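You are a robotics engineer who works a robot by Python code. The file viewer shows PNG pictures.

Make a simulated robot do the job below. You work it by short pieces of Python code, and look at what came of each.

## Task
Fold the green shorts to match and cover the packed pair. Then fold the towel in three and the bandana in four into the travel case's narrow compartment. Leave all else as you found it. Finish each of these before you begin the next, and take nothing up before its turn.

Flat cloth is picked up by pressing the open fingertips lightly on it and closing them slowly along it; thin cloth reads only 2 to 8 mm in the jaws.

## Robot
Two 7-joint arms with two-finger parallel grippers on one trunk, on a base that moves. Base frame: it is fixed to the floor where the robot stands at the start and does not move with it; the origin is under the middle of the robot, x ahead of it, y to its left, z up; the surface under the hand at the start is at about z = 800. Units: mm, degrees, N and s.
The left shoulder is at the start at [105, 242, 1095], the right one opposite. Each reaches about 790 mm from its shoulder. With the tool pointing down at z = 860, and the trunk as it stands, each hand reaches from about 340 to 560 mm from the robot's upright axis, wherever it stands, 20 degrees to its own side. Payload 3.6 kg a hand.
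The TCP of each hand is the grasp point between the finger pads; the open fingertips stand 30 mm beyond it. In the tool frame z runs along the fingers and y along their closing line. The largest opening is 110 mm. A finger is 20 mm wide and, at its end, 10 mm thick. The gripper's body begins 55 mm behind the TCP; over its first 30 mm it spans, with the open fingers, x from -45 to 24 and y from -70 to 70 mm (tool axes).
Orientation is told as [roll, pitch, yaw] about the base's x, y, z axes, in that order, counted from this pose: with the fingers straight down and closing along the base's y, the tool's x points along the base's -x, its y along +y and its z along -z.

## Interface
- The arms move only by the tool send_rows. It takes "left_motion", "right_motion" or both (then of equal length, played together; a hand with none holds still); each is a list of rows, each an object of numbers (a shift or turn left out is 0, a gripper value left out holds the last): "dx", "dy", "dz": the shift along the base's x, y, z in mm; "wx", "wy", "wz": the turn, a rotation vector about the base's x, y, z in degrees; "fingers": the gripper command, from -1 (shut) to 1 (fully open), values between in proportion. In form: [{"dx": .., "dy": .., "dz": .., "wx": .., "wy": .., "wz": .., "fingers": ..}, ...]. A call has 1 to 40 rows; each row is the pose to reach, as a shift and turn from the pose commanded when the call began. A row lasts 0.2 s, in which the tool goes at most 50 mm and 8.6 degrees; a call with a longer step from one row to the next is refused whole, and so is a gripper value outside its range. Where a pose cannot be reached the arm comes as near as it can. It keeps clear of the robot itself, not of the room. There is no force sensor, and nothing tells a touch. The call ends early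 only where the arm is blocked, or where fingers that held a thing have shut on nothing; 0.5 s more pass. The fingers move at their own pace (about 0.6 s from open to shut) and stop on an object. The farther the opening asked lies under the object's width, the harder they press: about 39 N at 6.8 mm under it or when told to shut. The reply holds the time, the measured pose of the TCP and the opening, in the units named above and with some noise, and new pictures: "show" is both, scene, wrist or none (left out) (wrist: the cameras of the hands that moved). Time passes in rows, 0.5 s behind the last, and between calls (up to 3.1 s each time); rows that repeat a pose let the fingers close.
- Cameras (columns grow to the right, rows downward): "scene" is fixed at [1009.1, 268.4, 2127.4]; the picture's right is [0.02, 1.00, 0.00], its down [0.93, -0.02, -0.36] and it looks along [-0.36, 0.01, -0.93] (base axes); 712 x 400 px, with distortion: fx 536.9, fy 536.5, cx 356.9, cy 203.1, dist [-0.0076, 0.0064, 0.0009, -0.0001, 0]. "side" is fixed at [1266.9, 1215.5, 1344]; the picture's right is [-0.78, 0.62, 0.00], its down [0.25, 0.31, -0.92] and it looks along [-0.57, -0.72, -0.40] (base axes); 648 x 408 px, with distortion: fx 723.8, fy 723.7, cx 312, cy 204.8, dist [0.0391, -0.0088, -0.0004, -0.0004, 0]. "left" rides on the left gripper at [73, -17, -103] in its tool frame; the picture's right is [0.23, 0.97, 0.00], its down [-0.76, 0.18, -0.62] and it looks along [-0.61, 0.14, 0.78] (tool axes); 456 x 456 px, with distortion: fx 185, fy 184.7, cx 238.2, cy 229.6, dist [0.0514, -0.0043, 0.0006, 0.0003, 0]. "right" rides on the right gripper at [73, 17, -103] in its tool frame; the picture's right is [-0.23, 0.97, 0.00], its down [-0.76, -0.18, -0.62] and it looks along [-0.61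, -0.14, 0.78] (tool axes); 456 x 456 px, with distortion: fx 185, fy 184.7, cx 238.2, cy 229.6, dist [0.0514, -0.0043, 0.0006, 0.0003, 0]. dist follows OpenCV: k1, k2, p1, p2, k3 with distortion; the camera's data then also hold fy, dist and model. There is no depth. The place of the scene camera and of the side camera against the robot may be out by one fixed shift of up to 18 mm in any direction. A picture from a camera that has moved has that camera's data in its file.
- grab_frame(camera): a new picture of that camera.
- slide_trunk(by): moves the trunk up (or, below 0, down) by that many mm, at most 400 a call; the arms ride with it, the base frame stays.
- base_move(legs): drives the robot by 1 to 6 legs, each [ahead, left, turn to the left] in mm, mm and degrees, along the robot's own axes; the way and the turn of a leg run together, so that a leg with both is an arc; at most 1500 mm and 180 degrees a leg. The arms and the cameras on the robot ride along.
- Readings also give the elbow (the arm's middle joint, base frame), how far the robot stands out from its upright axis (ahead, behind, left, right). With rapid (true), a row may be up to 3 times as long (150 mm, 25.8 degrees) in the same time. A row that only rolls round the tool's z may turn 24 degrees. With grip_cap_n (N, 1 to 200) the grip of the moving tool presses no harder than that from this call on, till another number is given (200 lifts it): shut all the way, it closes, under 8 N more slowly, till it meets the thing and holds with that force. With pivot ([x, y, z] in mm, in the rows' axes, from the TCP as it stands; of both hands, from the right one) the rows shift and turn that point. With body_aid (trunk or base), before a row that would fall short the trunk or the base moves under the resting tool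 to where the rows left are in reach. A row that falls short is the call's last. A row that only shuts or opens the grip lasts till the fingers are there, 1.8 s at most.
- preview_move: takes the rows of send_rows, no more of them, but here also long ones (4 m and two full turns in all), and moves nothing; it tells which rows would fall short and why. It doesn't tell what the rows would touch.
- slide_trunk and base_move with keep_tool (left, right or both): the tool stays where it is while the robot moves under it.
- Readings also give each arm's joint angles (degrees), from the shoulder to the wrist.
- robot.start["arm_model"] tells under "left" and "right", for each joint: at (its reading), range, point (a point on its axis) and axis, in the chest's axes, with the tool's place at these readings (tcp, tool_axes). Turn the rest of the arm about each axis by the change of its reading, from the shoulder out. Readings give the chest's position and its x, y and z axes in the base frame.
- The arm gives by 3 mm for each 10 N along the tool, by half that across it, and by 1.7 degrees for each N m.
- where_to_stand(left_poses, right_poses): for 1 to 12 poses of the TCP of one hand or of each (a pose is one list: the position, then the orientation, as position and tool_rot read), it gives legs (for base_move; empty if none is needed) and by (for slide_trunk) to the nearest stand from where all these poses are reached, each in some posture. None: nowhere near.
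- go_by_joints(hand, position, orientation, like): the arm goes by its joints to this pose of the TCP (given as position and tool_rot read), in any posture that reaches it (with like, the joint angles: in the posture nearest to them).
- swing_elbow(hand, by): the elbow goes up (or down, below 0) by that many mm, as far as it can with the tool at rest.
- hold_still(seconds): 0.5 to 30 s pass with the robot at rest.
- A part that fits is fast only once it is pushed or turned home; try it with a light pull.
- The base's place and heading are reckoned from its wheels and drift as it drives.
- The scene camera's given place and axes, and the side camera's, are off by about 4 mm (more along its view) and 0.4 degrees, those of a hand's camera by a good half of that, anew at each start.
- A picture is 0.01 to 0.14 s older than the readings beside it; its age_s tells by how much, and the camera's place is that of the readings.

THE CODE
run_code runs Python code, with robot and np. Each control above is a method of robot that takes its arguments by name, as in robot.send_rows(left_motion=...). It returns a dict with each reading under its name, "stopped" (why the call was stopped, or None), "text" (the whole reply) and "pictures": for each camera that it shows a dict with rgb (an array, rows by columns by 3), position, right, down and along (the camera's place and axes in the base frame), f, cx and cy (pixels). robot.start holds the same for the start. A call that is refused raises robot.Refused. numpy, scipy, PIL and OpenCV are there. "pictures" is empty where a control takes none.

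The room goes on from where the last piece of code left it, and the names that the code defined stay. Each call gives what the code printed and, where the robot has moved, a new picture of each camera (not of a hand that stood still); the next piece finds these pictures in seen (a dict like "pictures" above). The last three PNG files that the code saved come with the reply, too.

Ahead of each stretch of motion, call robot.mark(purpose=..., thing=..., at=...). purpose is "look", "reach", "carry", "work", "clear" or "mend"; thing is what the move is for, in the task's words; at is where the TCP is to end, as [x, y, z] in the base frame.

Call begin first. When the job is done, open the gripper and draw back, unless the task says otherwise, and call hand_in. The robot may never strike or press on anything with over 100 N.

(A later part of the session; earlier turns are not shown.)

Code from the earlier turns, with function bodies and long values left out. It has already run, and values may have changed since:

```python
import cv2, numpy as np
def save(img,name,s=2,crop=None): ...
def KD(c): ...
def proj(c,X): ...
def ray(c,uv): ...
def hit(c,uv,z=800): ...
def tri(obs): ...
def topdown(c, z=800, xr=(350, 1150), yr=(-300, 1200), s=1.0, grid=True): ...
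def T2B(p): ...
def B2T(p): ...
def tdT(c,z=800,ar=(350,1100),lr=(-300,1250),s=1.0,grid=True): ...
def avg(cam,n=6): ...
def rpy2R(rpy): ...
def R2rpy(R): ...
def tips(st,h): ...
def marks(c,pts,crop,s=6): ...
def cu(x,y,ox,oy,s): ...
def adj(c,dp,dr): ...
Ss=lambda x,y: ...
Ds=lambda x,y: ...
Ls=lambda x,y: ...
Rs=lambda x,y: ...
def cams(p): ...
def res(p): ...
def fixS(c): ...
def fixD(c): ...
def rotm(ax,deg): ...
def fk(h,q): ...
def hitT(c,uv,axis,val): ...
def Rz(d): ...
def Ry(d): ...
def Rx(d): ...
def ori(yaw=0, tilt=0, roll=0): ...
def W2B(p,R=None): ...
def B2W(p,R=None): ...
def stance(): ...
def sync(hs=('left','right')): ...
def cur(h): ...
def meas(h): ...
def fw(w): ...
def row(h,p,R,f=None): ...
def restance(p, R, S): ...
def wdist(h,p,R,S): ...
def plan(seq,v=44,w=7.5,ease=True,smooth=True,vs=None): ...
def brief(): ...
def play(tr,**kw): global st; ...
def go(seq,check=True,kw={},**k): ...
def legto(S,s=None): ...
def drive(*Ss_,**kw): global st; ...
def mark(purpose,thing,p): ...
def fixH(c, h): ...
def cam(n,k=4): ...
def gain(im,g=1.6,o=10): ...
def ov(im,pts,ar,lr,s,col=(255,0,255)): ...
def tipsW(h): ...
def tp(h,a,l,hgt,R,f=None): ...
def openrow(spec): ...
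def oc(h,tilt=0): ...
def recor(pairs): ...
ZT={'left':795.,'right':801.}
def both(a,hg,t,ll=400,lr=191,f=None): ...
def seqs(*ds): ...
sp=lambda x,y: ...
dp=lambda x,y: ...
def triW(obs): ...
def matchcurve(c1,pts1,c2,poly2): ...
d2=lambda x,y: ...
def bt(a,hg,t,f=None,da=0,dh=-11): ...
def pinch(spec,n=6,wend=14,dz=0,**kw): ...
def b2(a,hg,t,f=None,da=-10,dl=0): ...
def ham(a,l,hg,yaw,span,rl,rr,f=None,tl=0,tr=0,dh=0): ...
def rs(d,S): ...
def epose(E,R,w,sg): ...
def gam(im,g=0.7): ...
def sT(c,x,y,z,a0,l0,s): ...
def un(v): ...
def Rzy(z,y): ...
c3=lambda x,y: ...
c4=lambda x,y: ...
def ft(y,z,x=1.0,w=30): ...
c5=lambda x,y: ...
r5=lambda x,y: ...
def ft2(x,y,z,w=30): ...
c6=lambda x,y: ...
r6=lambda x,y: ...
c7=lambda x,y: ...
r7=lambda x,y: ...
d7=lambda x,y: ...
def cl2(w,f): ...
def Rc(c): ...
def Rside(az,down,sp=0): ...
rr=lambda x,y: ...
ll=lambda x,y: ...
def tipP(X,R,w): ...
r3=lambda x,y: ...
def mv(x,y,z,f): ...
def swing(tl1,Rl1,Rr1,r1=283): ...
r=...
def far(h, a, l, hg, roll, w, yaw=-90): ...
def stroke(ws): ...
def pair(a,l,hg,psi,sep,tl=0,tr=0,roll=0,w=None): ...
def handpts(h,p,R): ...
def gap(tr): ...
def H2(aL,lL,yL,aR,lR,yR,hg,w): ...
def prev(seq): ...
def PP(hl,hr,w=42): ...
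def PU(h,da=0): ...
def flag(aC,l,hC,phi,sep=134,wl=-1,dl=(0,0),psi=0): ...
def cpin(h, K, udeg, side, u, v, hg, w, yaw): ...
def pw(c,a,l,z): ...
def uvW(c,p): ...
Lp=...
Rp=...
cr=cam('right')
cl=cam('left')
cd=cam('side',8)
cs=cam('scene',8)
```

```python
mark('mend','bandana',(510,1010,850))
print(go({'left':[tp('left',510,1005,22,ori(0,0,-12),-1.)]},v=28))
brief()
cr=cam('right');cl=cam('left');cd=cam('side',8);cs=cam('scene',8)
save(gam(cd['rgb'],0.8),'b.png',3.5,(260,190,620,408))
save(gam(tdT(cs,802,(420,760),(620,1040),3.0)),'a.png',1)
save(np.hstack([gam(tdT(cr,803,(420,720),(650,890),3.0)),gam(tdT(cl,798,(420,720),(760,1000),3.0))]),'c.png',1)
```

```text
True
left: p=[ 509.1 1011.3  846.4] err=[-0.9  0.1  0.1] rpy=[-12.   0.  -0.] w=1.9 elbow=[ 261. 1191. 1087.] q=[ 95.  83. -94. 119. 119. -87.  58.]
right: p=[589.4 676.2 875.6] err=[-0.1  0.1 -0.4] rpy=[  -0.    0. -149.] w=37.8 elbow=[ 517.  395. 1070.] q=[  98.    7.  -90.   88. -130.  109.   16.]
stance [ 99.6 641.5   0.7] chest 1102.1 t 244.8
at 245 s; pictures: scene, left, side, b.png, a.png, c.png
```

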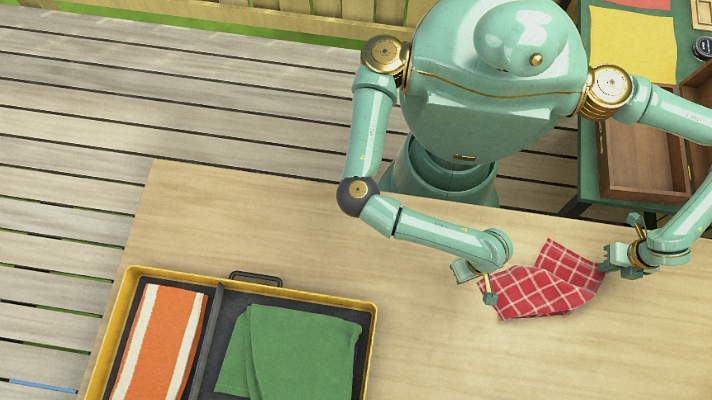

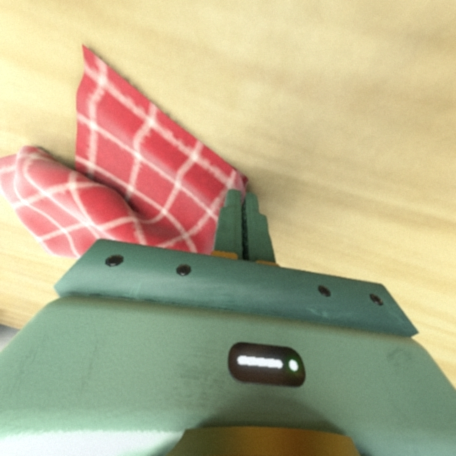

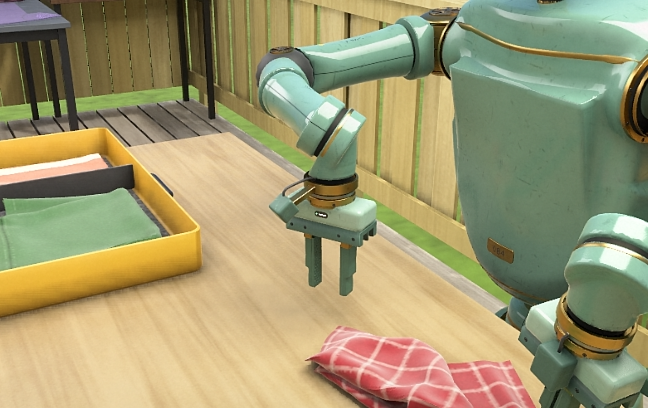

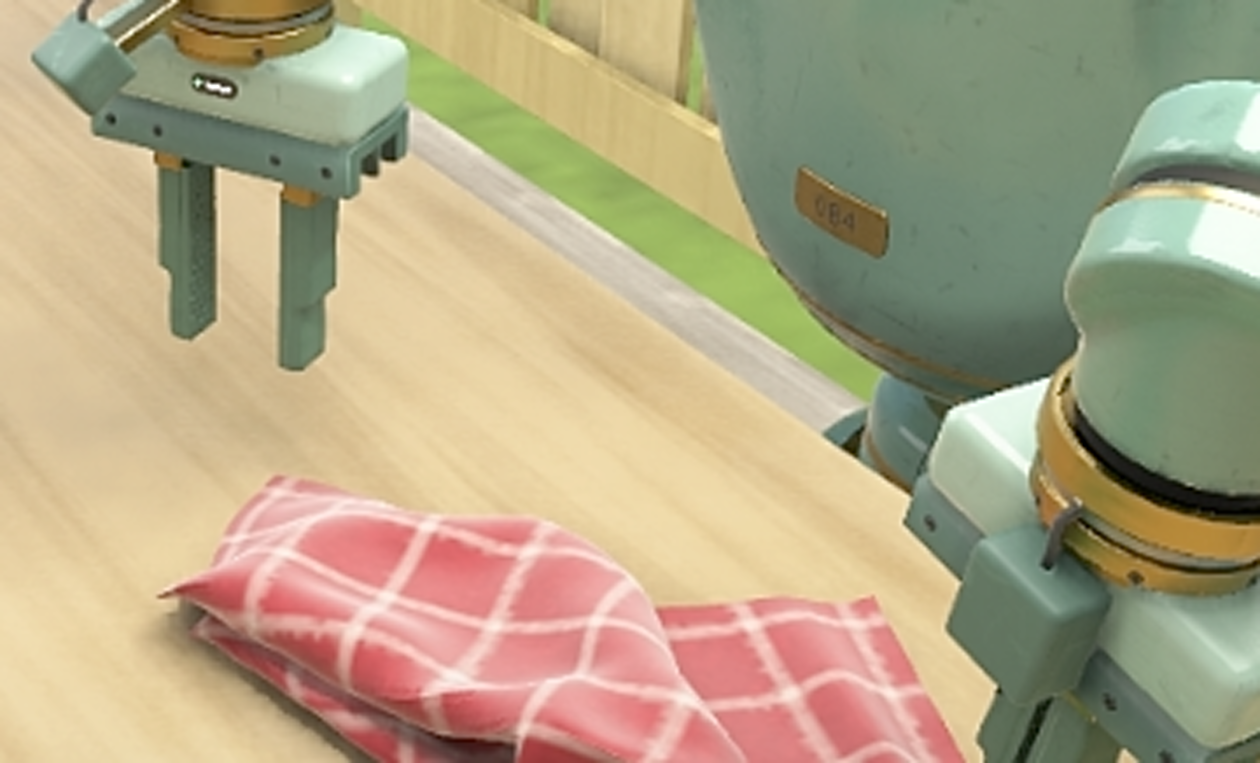

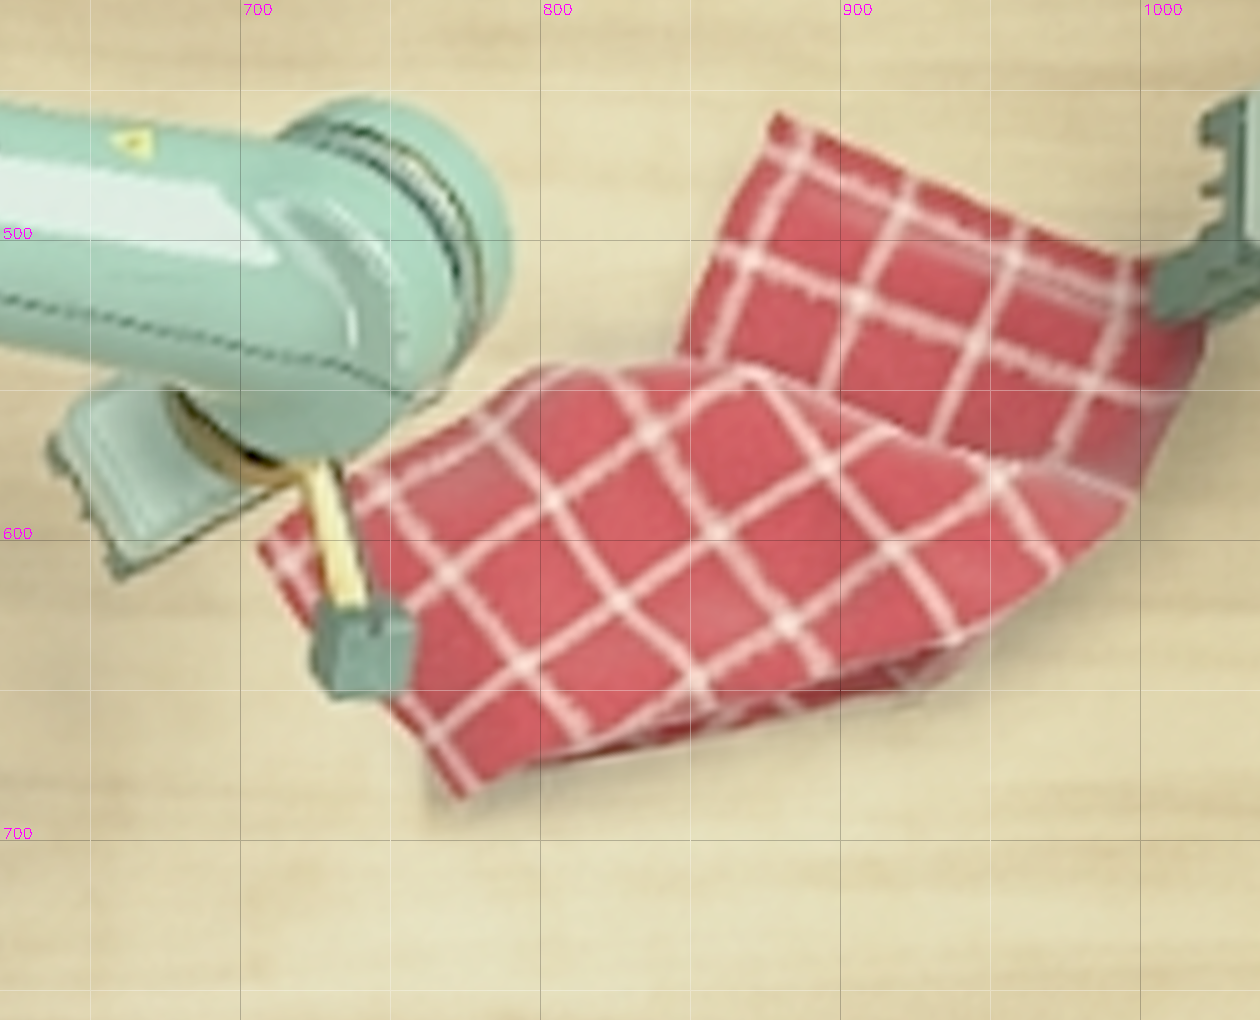

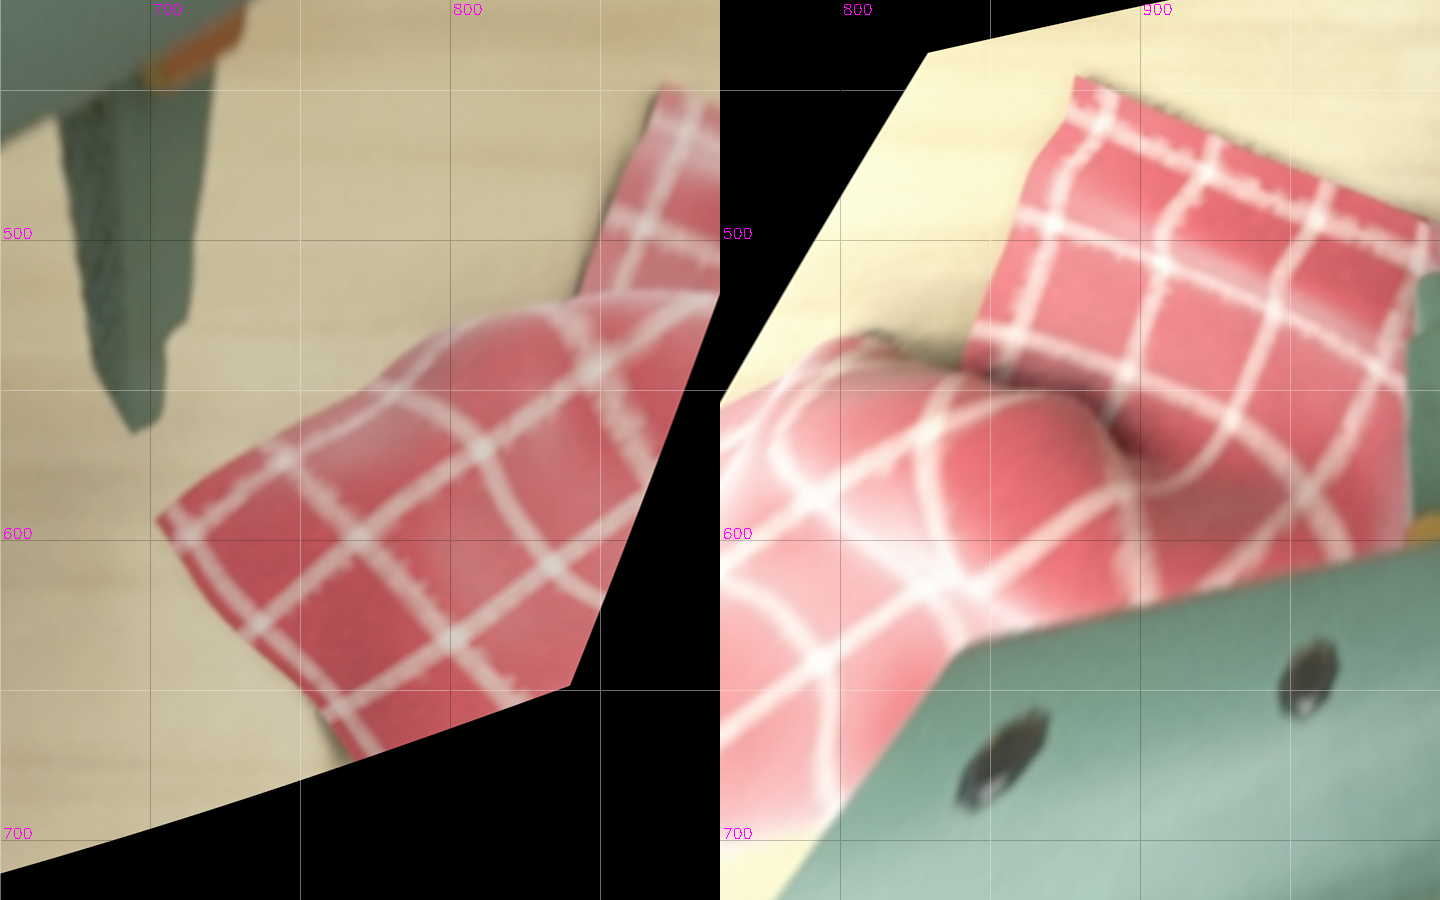

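```python
mark('mend','bandana',(468,895,860))
p,R=cur('left')
play({'left':[(p,R,fw(30))]})
sq={'left':[(p+np.array([0,6,30]),R,fw(36)),tp('left',482,945,58,ori(-12,0,-4),fw(36)),cpin('left',(445,878),-21,1,16,6,32,36,-21)],
    'right':[tp('right',592,686,45,ori(-130),fw(36)),tp('right',599,710,42,ori(-88),fw(36)),cpin('right',(593,702),124,-1,16,6,32,36,-56)]}
print(gap(plan(sq)))
print(go(sq,v=36))
brief()
cr=cam('right');cl=cam('left');cs=cam('scene',8)
save(gam(tdT(cs,802,(420,760),(620,1040),3.0)),'a.png',1)
save(np.hstack([gam(tdT(cr,803,(520,670),(670,810),5.0)),gam(tdT(cl,798,(400,550),(830,970),5.0))]),'c.png',1)
```

```text
[205, 207, 208, 204, 183, 161, 139, 120, 104, 91, 79, 71, 63, 60]
True
left: p=[467.7 894.6 856.6] err=[-0.8 -0.  -0.4] rpy=[ -0.   0. -21.] w=35.7 elbow=[ 351. 1158. 1081.] q=[  98.   65.  -96.  137.  112. -102.   82.]
right: p=[604.  729.  862.5] err=[ 0.1  0.3 -0.5] rpy=[  0.  -0. -56.] w=37.8 elbow=[ 513.  458. 1097.] q=[ 104.   -4. -100.   73. -116.   97.  -76.]
stance [ 99.6 641.5   0.7] chest 1102.3 t 248.6
at 249 s; pictures: scene, right, left, side, a.png, c.png
```

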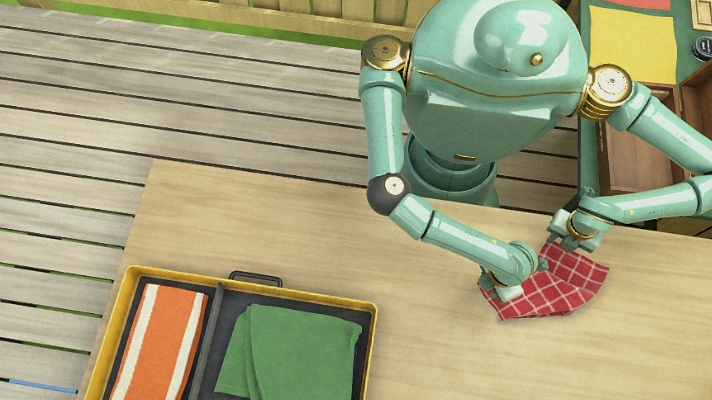

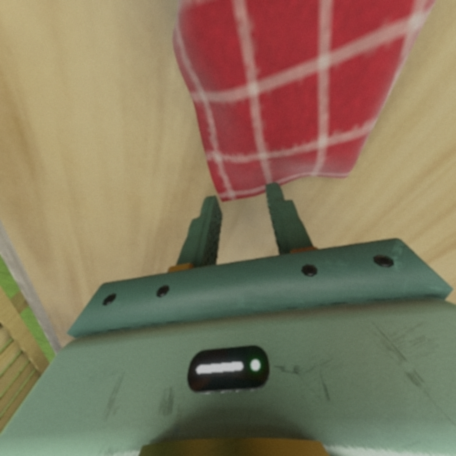

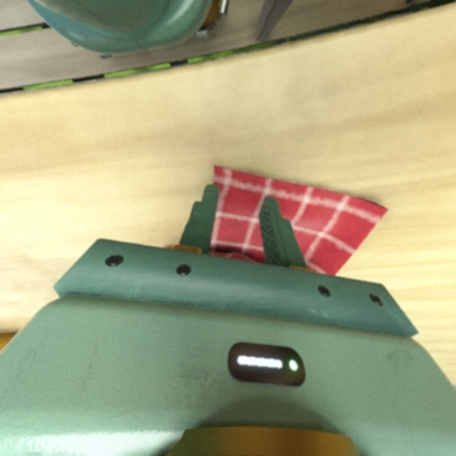

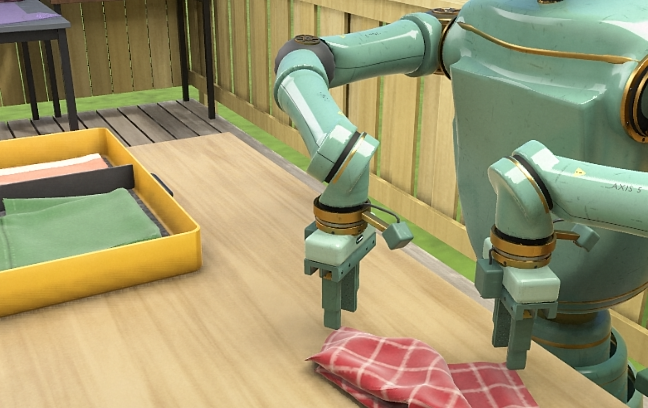

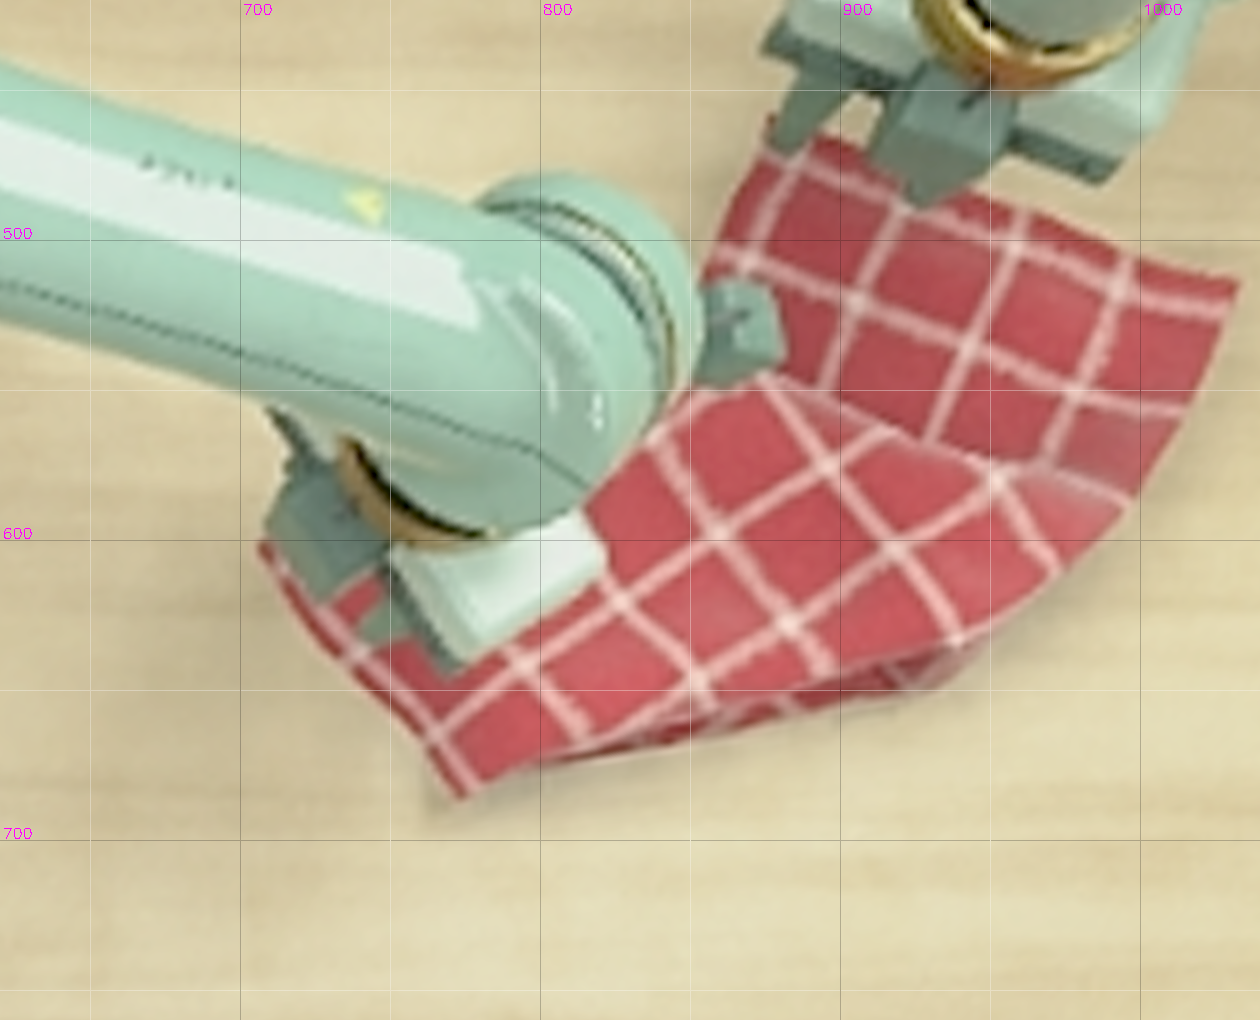

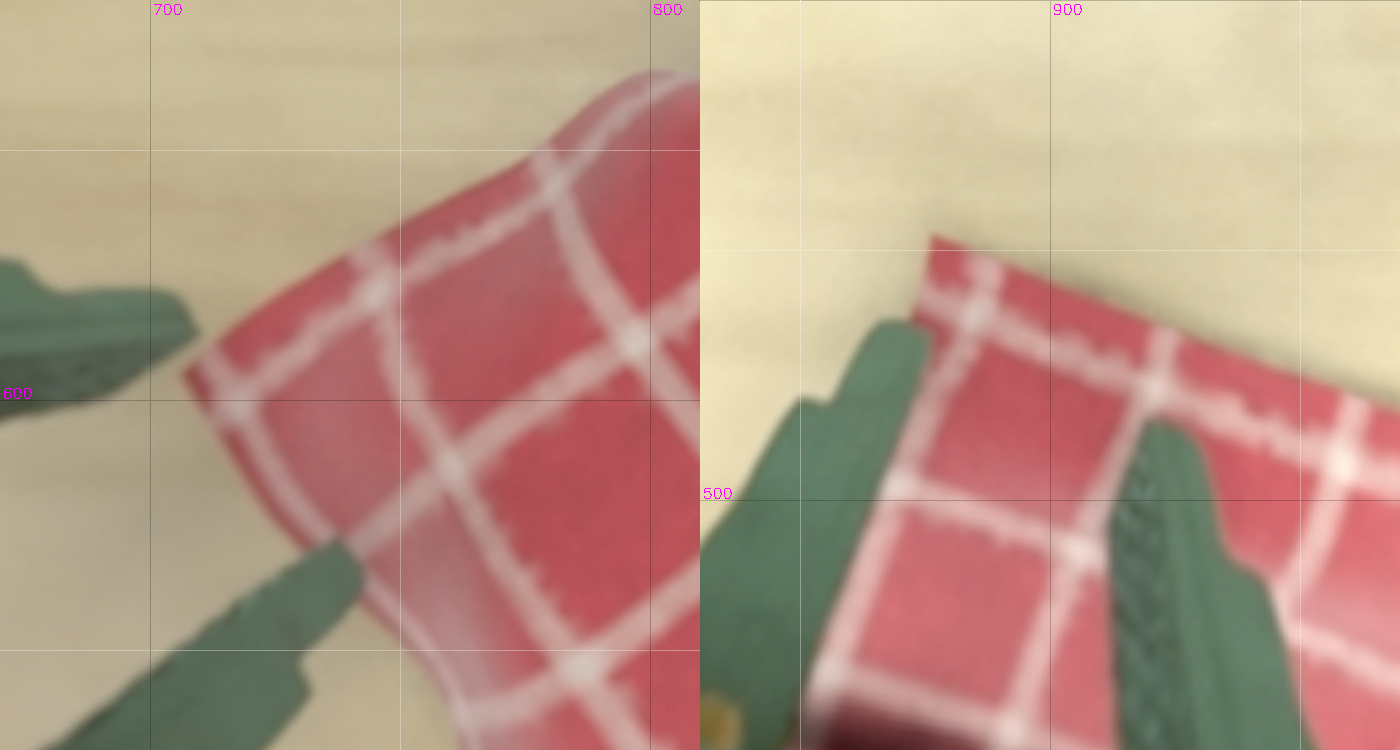

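```python
mark('mend','bandana',(467,893,824))
def PC(hl,hr): return {'left':cpin('left',(444,875),-21,1,15,7,hl,36,-21),'right':cpin('right',(592.3,704.2),124,-1,16,7,hr,38,-56)}
print(go(seqs(PC(10,10),PC(-1.0,-0.5)),vs=[20,6]))
brief()
cr=cam('right');cl=cam('left')
save(np.hstack([gam(tdT(cr,803,(520,670),(670,810),5.0)),gam(tdT(cl,798,(400,550),(830,970),5.0))]),'c.png',1)
```

```text
True
left: p=[466.5 892.3 829. ] err=[-0.5 -0.7  5. ] rpy=[  0.  -0. -21.] w=35.8 elbow=[ 354. 1155. 1067.] q=[ 93.  64. -97. 136. 105. -98.  82.]
right: p=[605.1 732.1 833.9] err=[0.1 0.1 3.4] rpy=[  0.  -0. -56.] w=37.8 elbow=[ 511.  464. 1080.] q=[ 101.   -6. -101.   70. -117.   94.  -75.]
stance [ 99.6 641.5   0.7] chest 1103.2 t 249.8
at 250 s; pictures: scene, right, left, side, c.png
```

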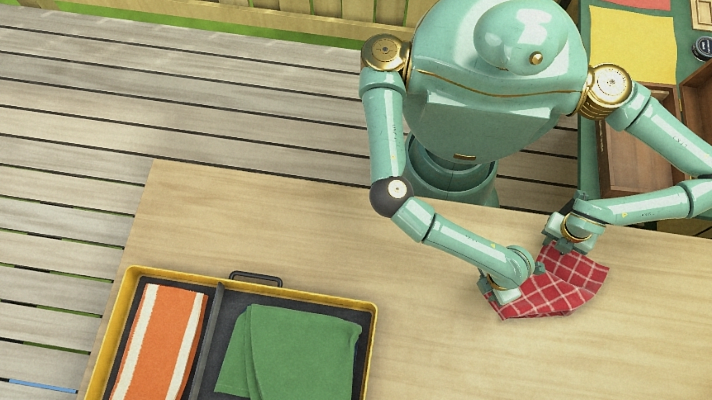

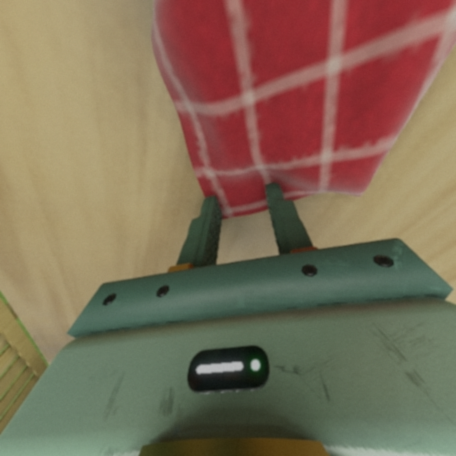

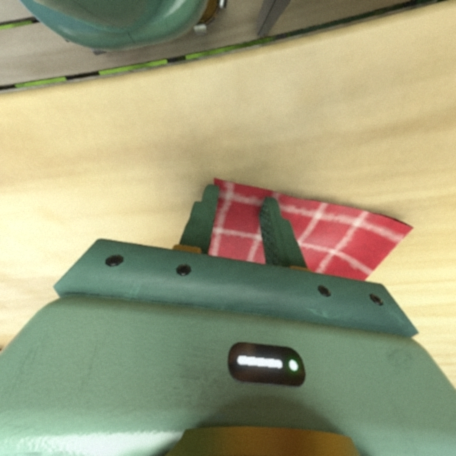

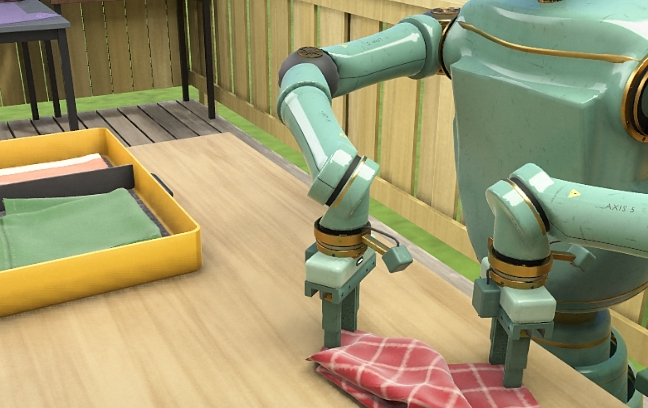

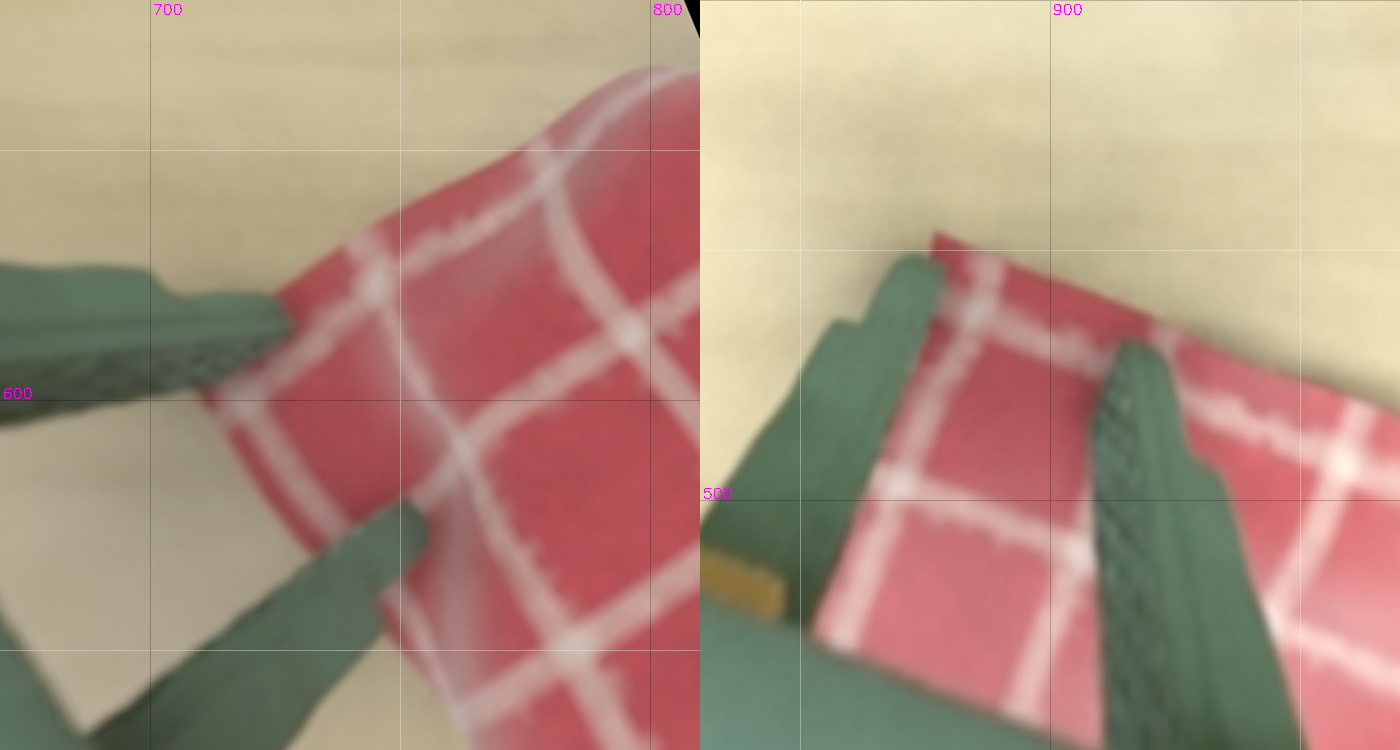

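```python
for h in ('left','right'):
    p,R=meas(h);print(h,'tip heights',[round(x[2]-ZT[h],2) for x in tipsW(h)])
print(pinch({'left':0,'right':0},n=6,wend=14,dz={'left':0.5,'right':0}))
brief()
cr=cam('right');cl=cam('left');cd=cam('side',8)
save(np.hstack([gam(cr['rgb'][120:270,170:320]),gam(cl['rgb'][120:270,170:320])]),'c.png',4.5)
save(gam(cd['rgb'],0.8),'b.png',5,(290,280,560,408))
```

```text
left tip heights [np.float64(3.88), np.float64(4.12)]
right tip heights [np.float64(2.78), np.float64(3.03)]
True
left: p=[466.5 892.5 829.2] err=[-0.4 -0.5  4.7] rpy=[ -0.  -0. -21.] w=8.8 elbow=[ 353. 1156. 1066.] q=[ 93.  65. -97. 136. 105. -98.  81.]
right: p=[605.2 732.5 834. ] err=[0.3 0.5 3.5] rpy=[  0.   0. -56.] w=1.8 elbow=[ 511.  463. 1079.] q=[ 101.   -6. -101.   70. -117.   94.  -75.]
stance [ 99.6 641.6   0.7] chest 1102.8 t 252.1
at 252 s; pictures: scene, right, left, side, c.png, b.png
```

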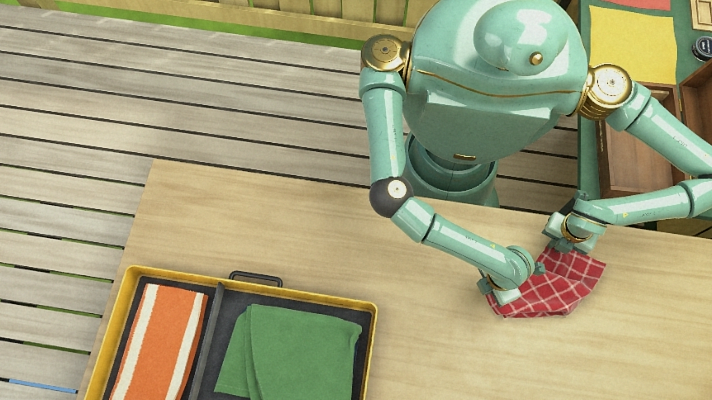

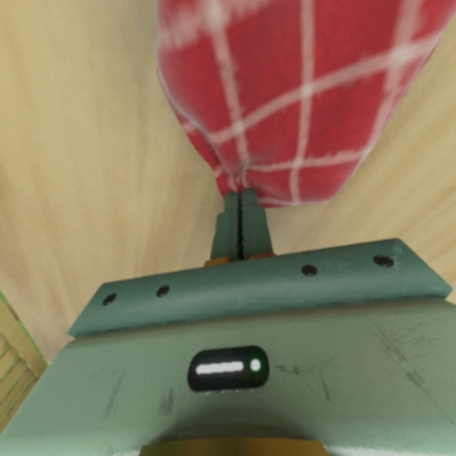

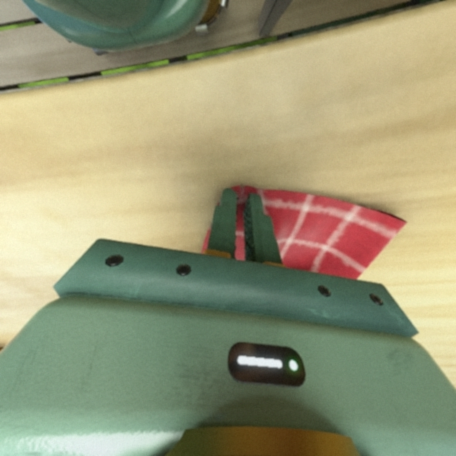

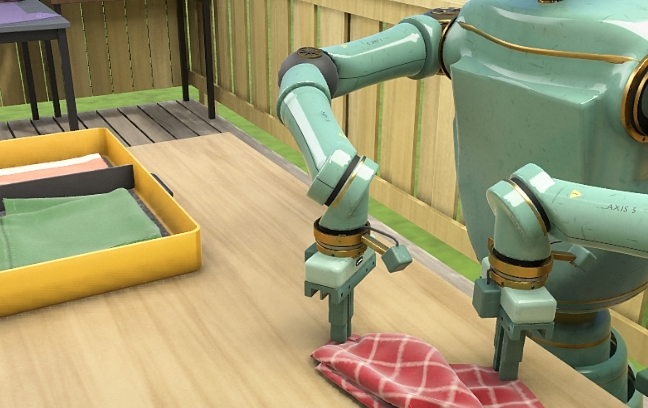

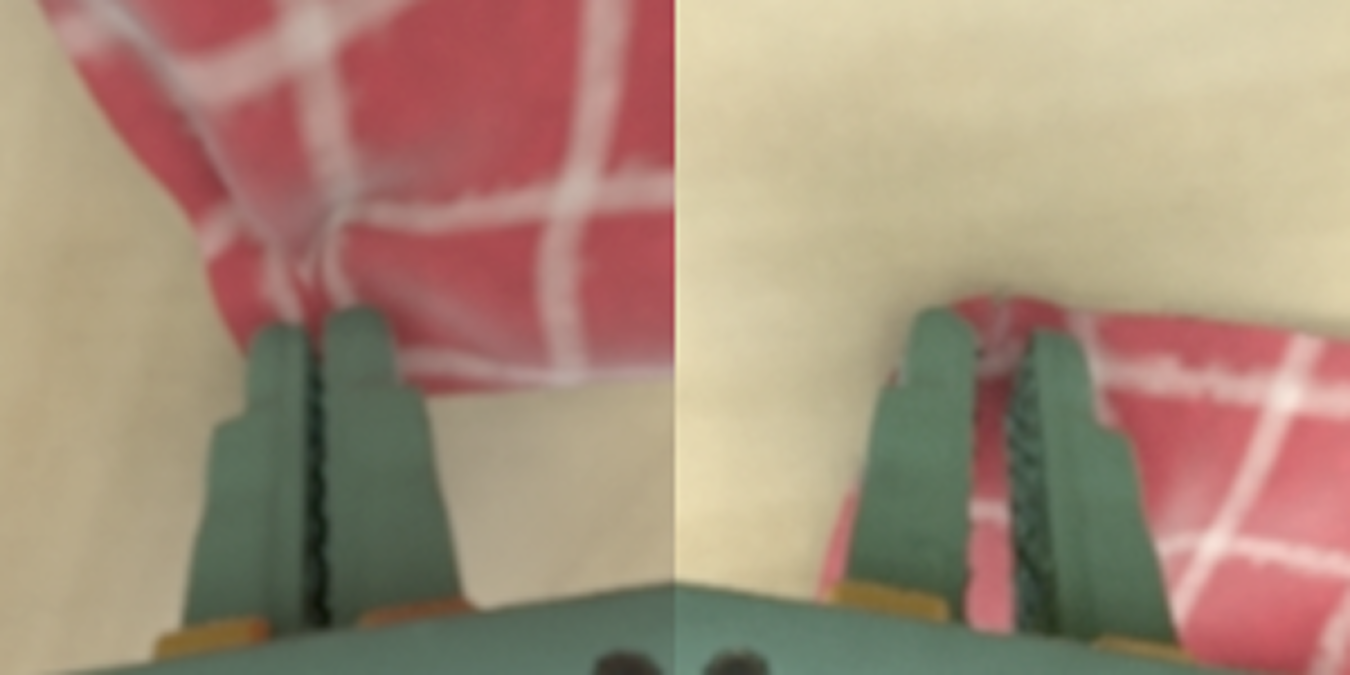

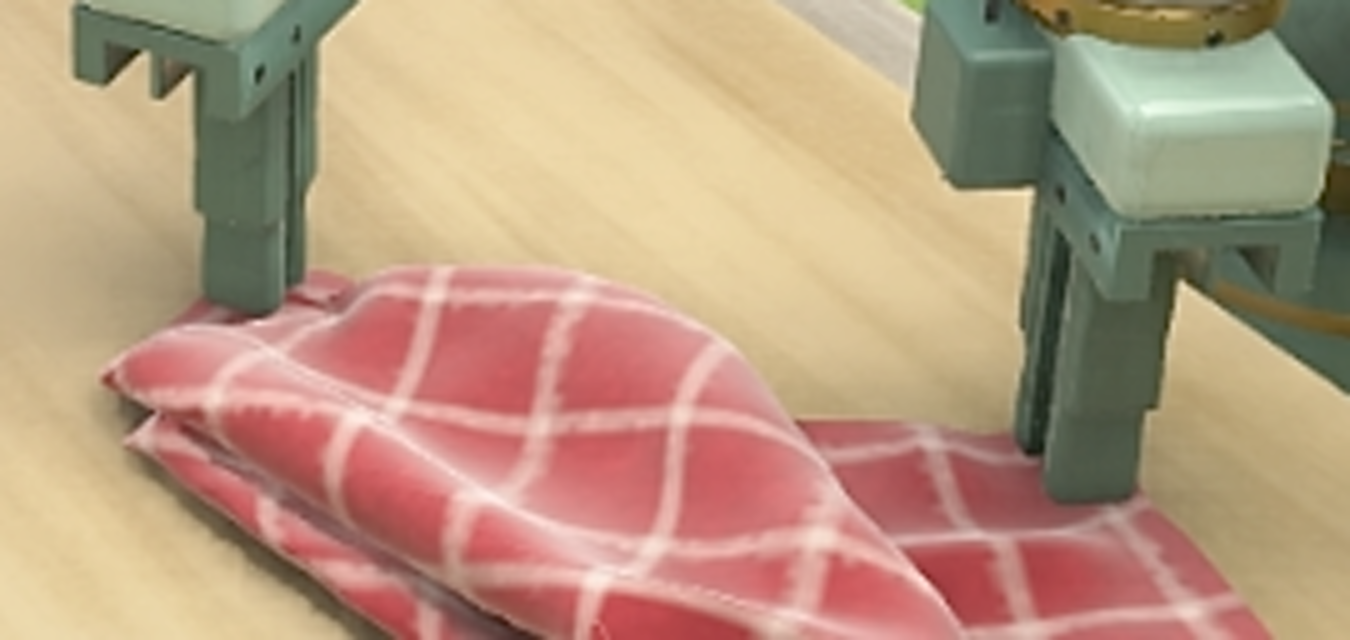

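```python
r=robot.grab_frame(camera='left');print(r['left_width'],r['right_width'],r['clock'])
cl=cam('left',12);cs=cam('scene',8)
save(gam(cl['rgb'][165:275,190:330],0.7),'a.png',8)
save(gam(tdT(cs,802,(420,760),(620,1040),3.0)),'c.png',1)
```

```text
Traceback (most recent call last):
  File "code151", line 1, in <module>
    r=robot.grab_frame(camera='left');print(r['left_width'],r['right_width'],r['clock'])
                                            ~^^^^^^^^^^^^^^
KeyError: 'left_width'
at 252 s; pictures: none, as the robot has not moved
```

```python
print(r.keys(),r['text'][:300])
cl=cam('left',12);cs=cam('scene',8)
save(gam(cl['rgb'][165:275,190:330],0.7),'a.png',8)
save(gam(tdT(cs,802,(420,760),(620,1040),3.0)),'c.png',1)
```

```text
dict_keys(['stopped', 'text', 'taken', 'pictures']) taken
at 252 s; pictures: a.png, c.png
```

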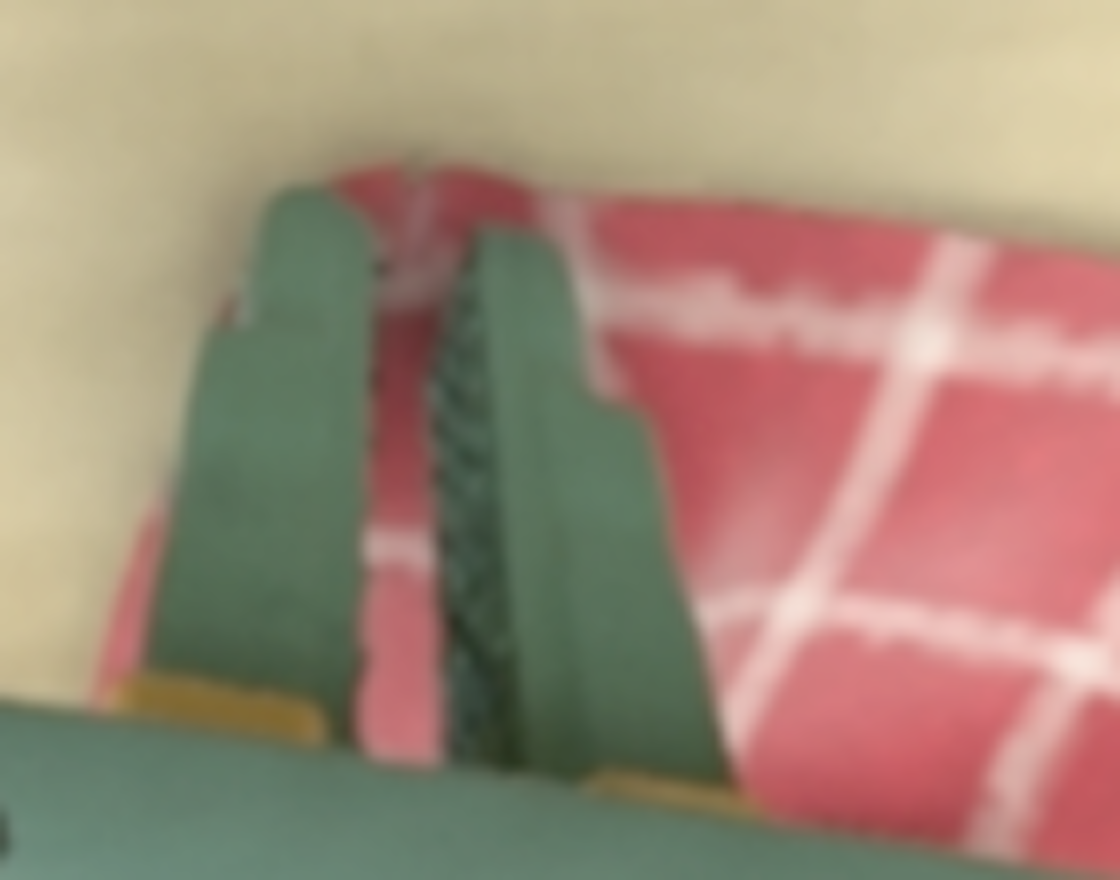

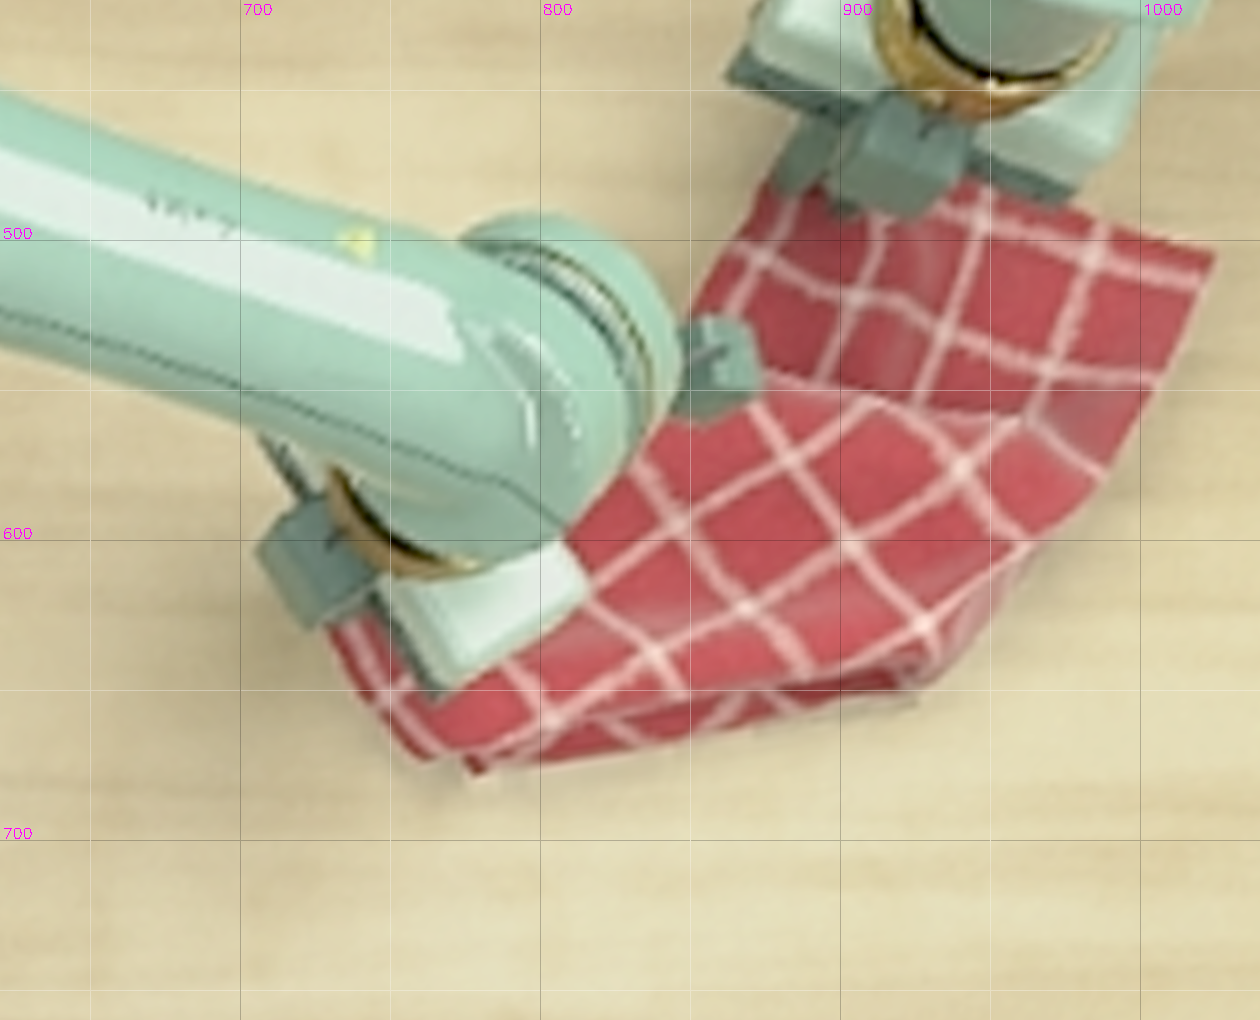

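```python
pl,Rl=cur('left');pr,Rr=cur('right')
mark('mend','bandana',pl+np.array([8,0,45]))
print(go({'left':[(pl+np.array([0,0,14]),Rl,-1.),(pl+np.array([8,2,45]),Rl,-1.)],'right':[(pr+np.array([0,0,14]),Rr,-1.),(pr+np.array([-2,-12,45]),Rr,-1.)]},vs=[8,18]))
brief()
cr=cam('right');cl=cam('left');cd=cam('side',8)
save(np.hstack([gam(cr['rgb'][120:270,170:320]),gam(cl['rgb'][120:270,170:320])]),'c.png',4.5)
save(gam(cd['rgb'],0.8),'b.png',5,(290,250,560,408))
```

```text
True
left: p=[474.4 894.8 869.9] err=[-0.6 -0.2  0.4] rpy=[ -0.  -0. -21.] w=2.1 elbow=[ 352. 1158. 1086.] q=[ 100.   65.  -95.  137.  115. -103.   82.]
right: p=[603.2 720.1 875. ] err=[ 0.3  0.  -0.5] rpy=[ -0.   0. -56.] w=1.8 elbow=[ 515.  447. 1107.] q=[ 106.   -2. -100.   75. -115.   97.  -76.]
stance [ 99.6 641.5   0.7] chest 1102.6 t 253.6
at 254 s; pictures: scene, right, left, side, c.png, b.png
```

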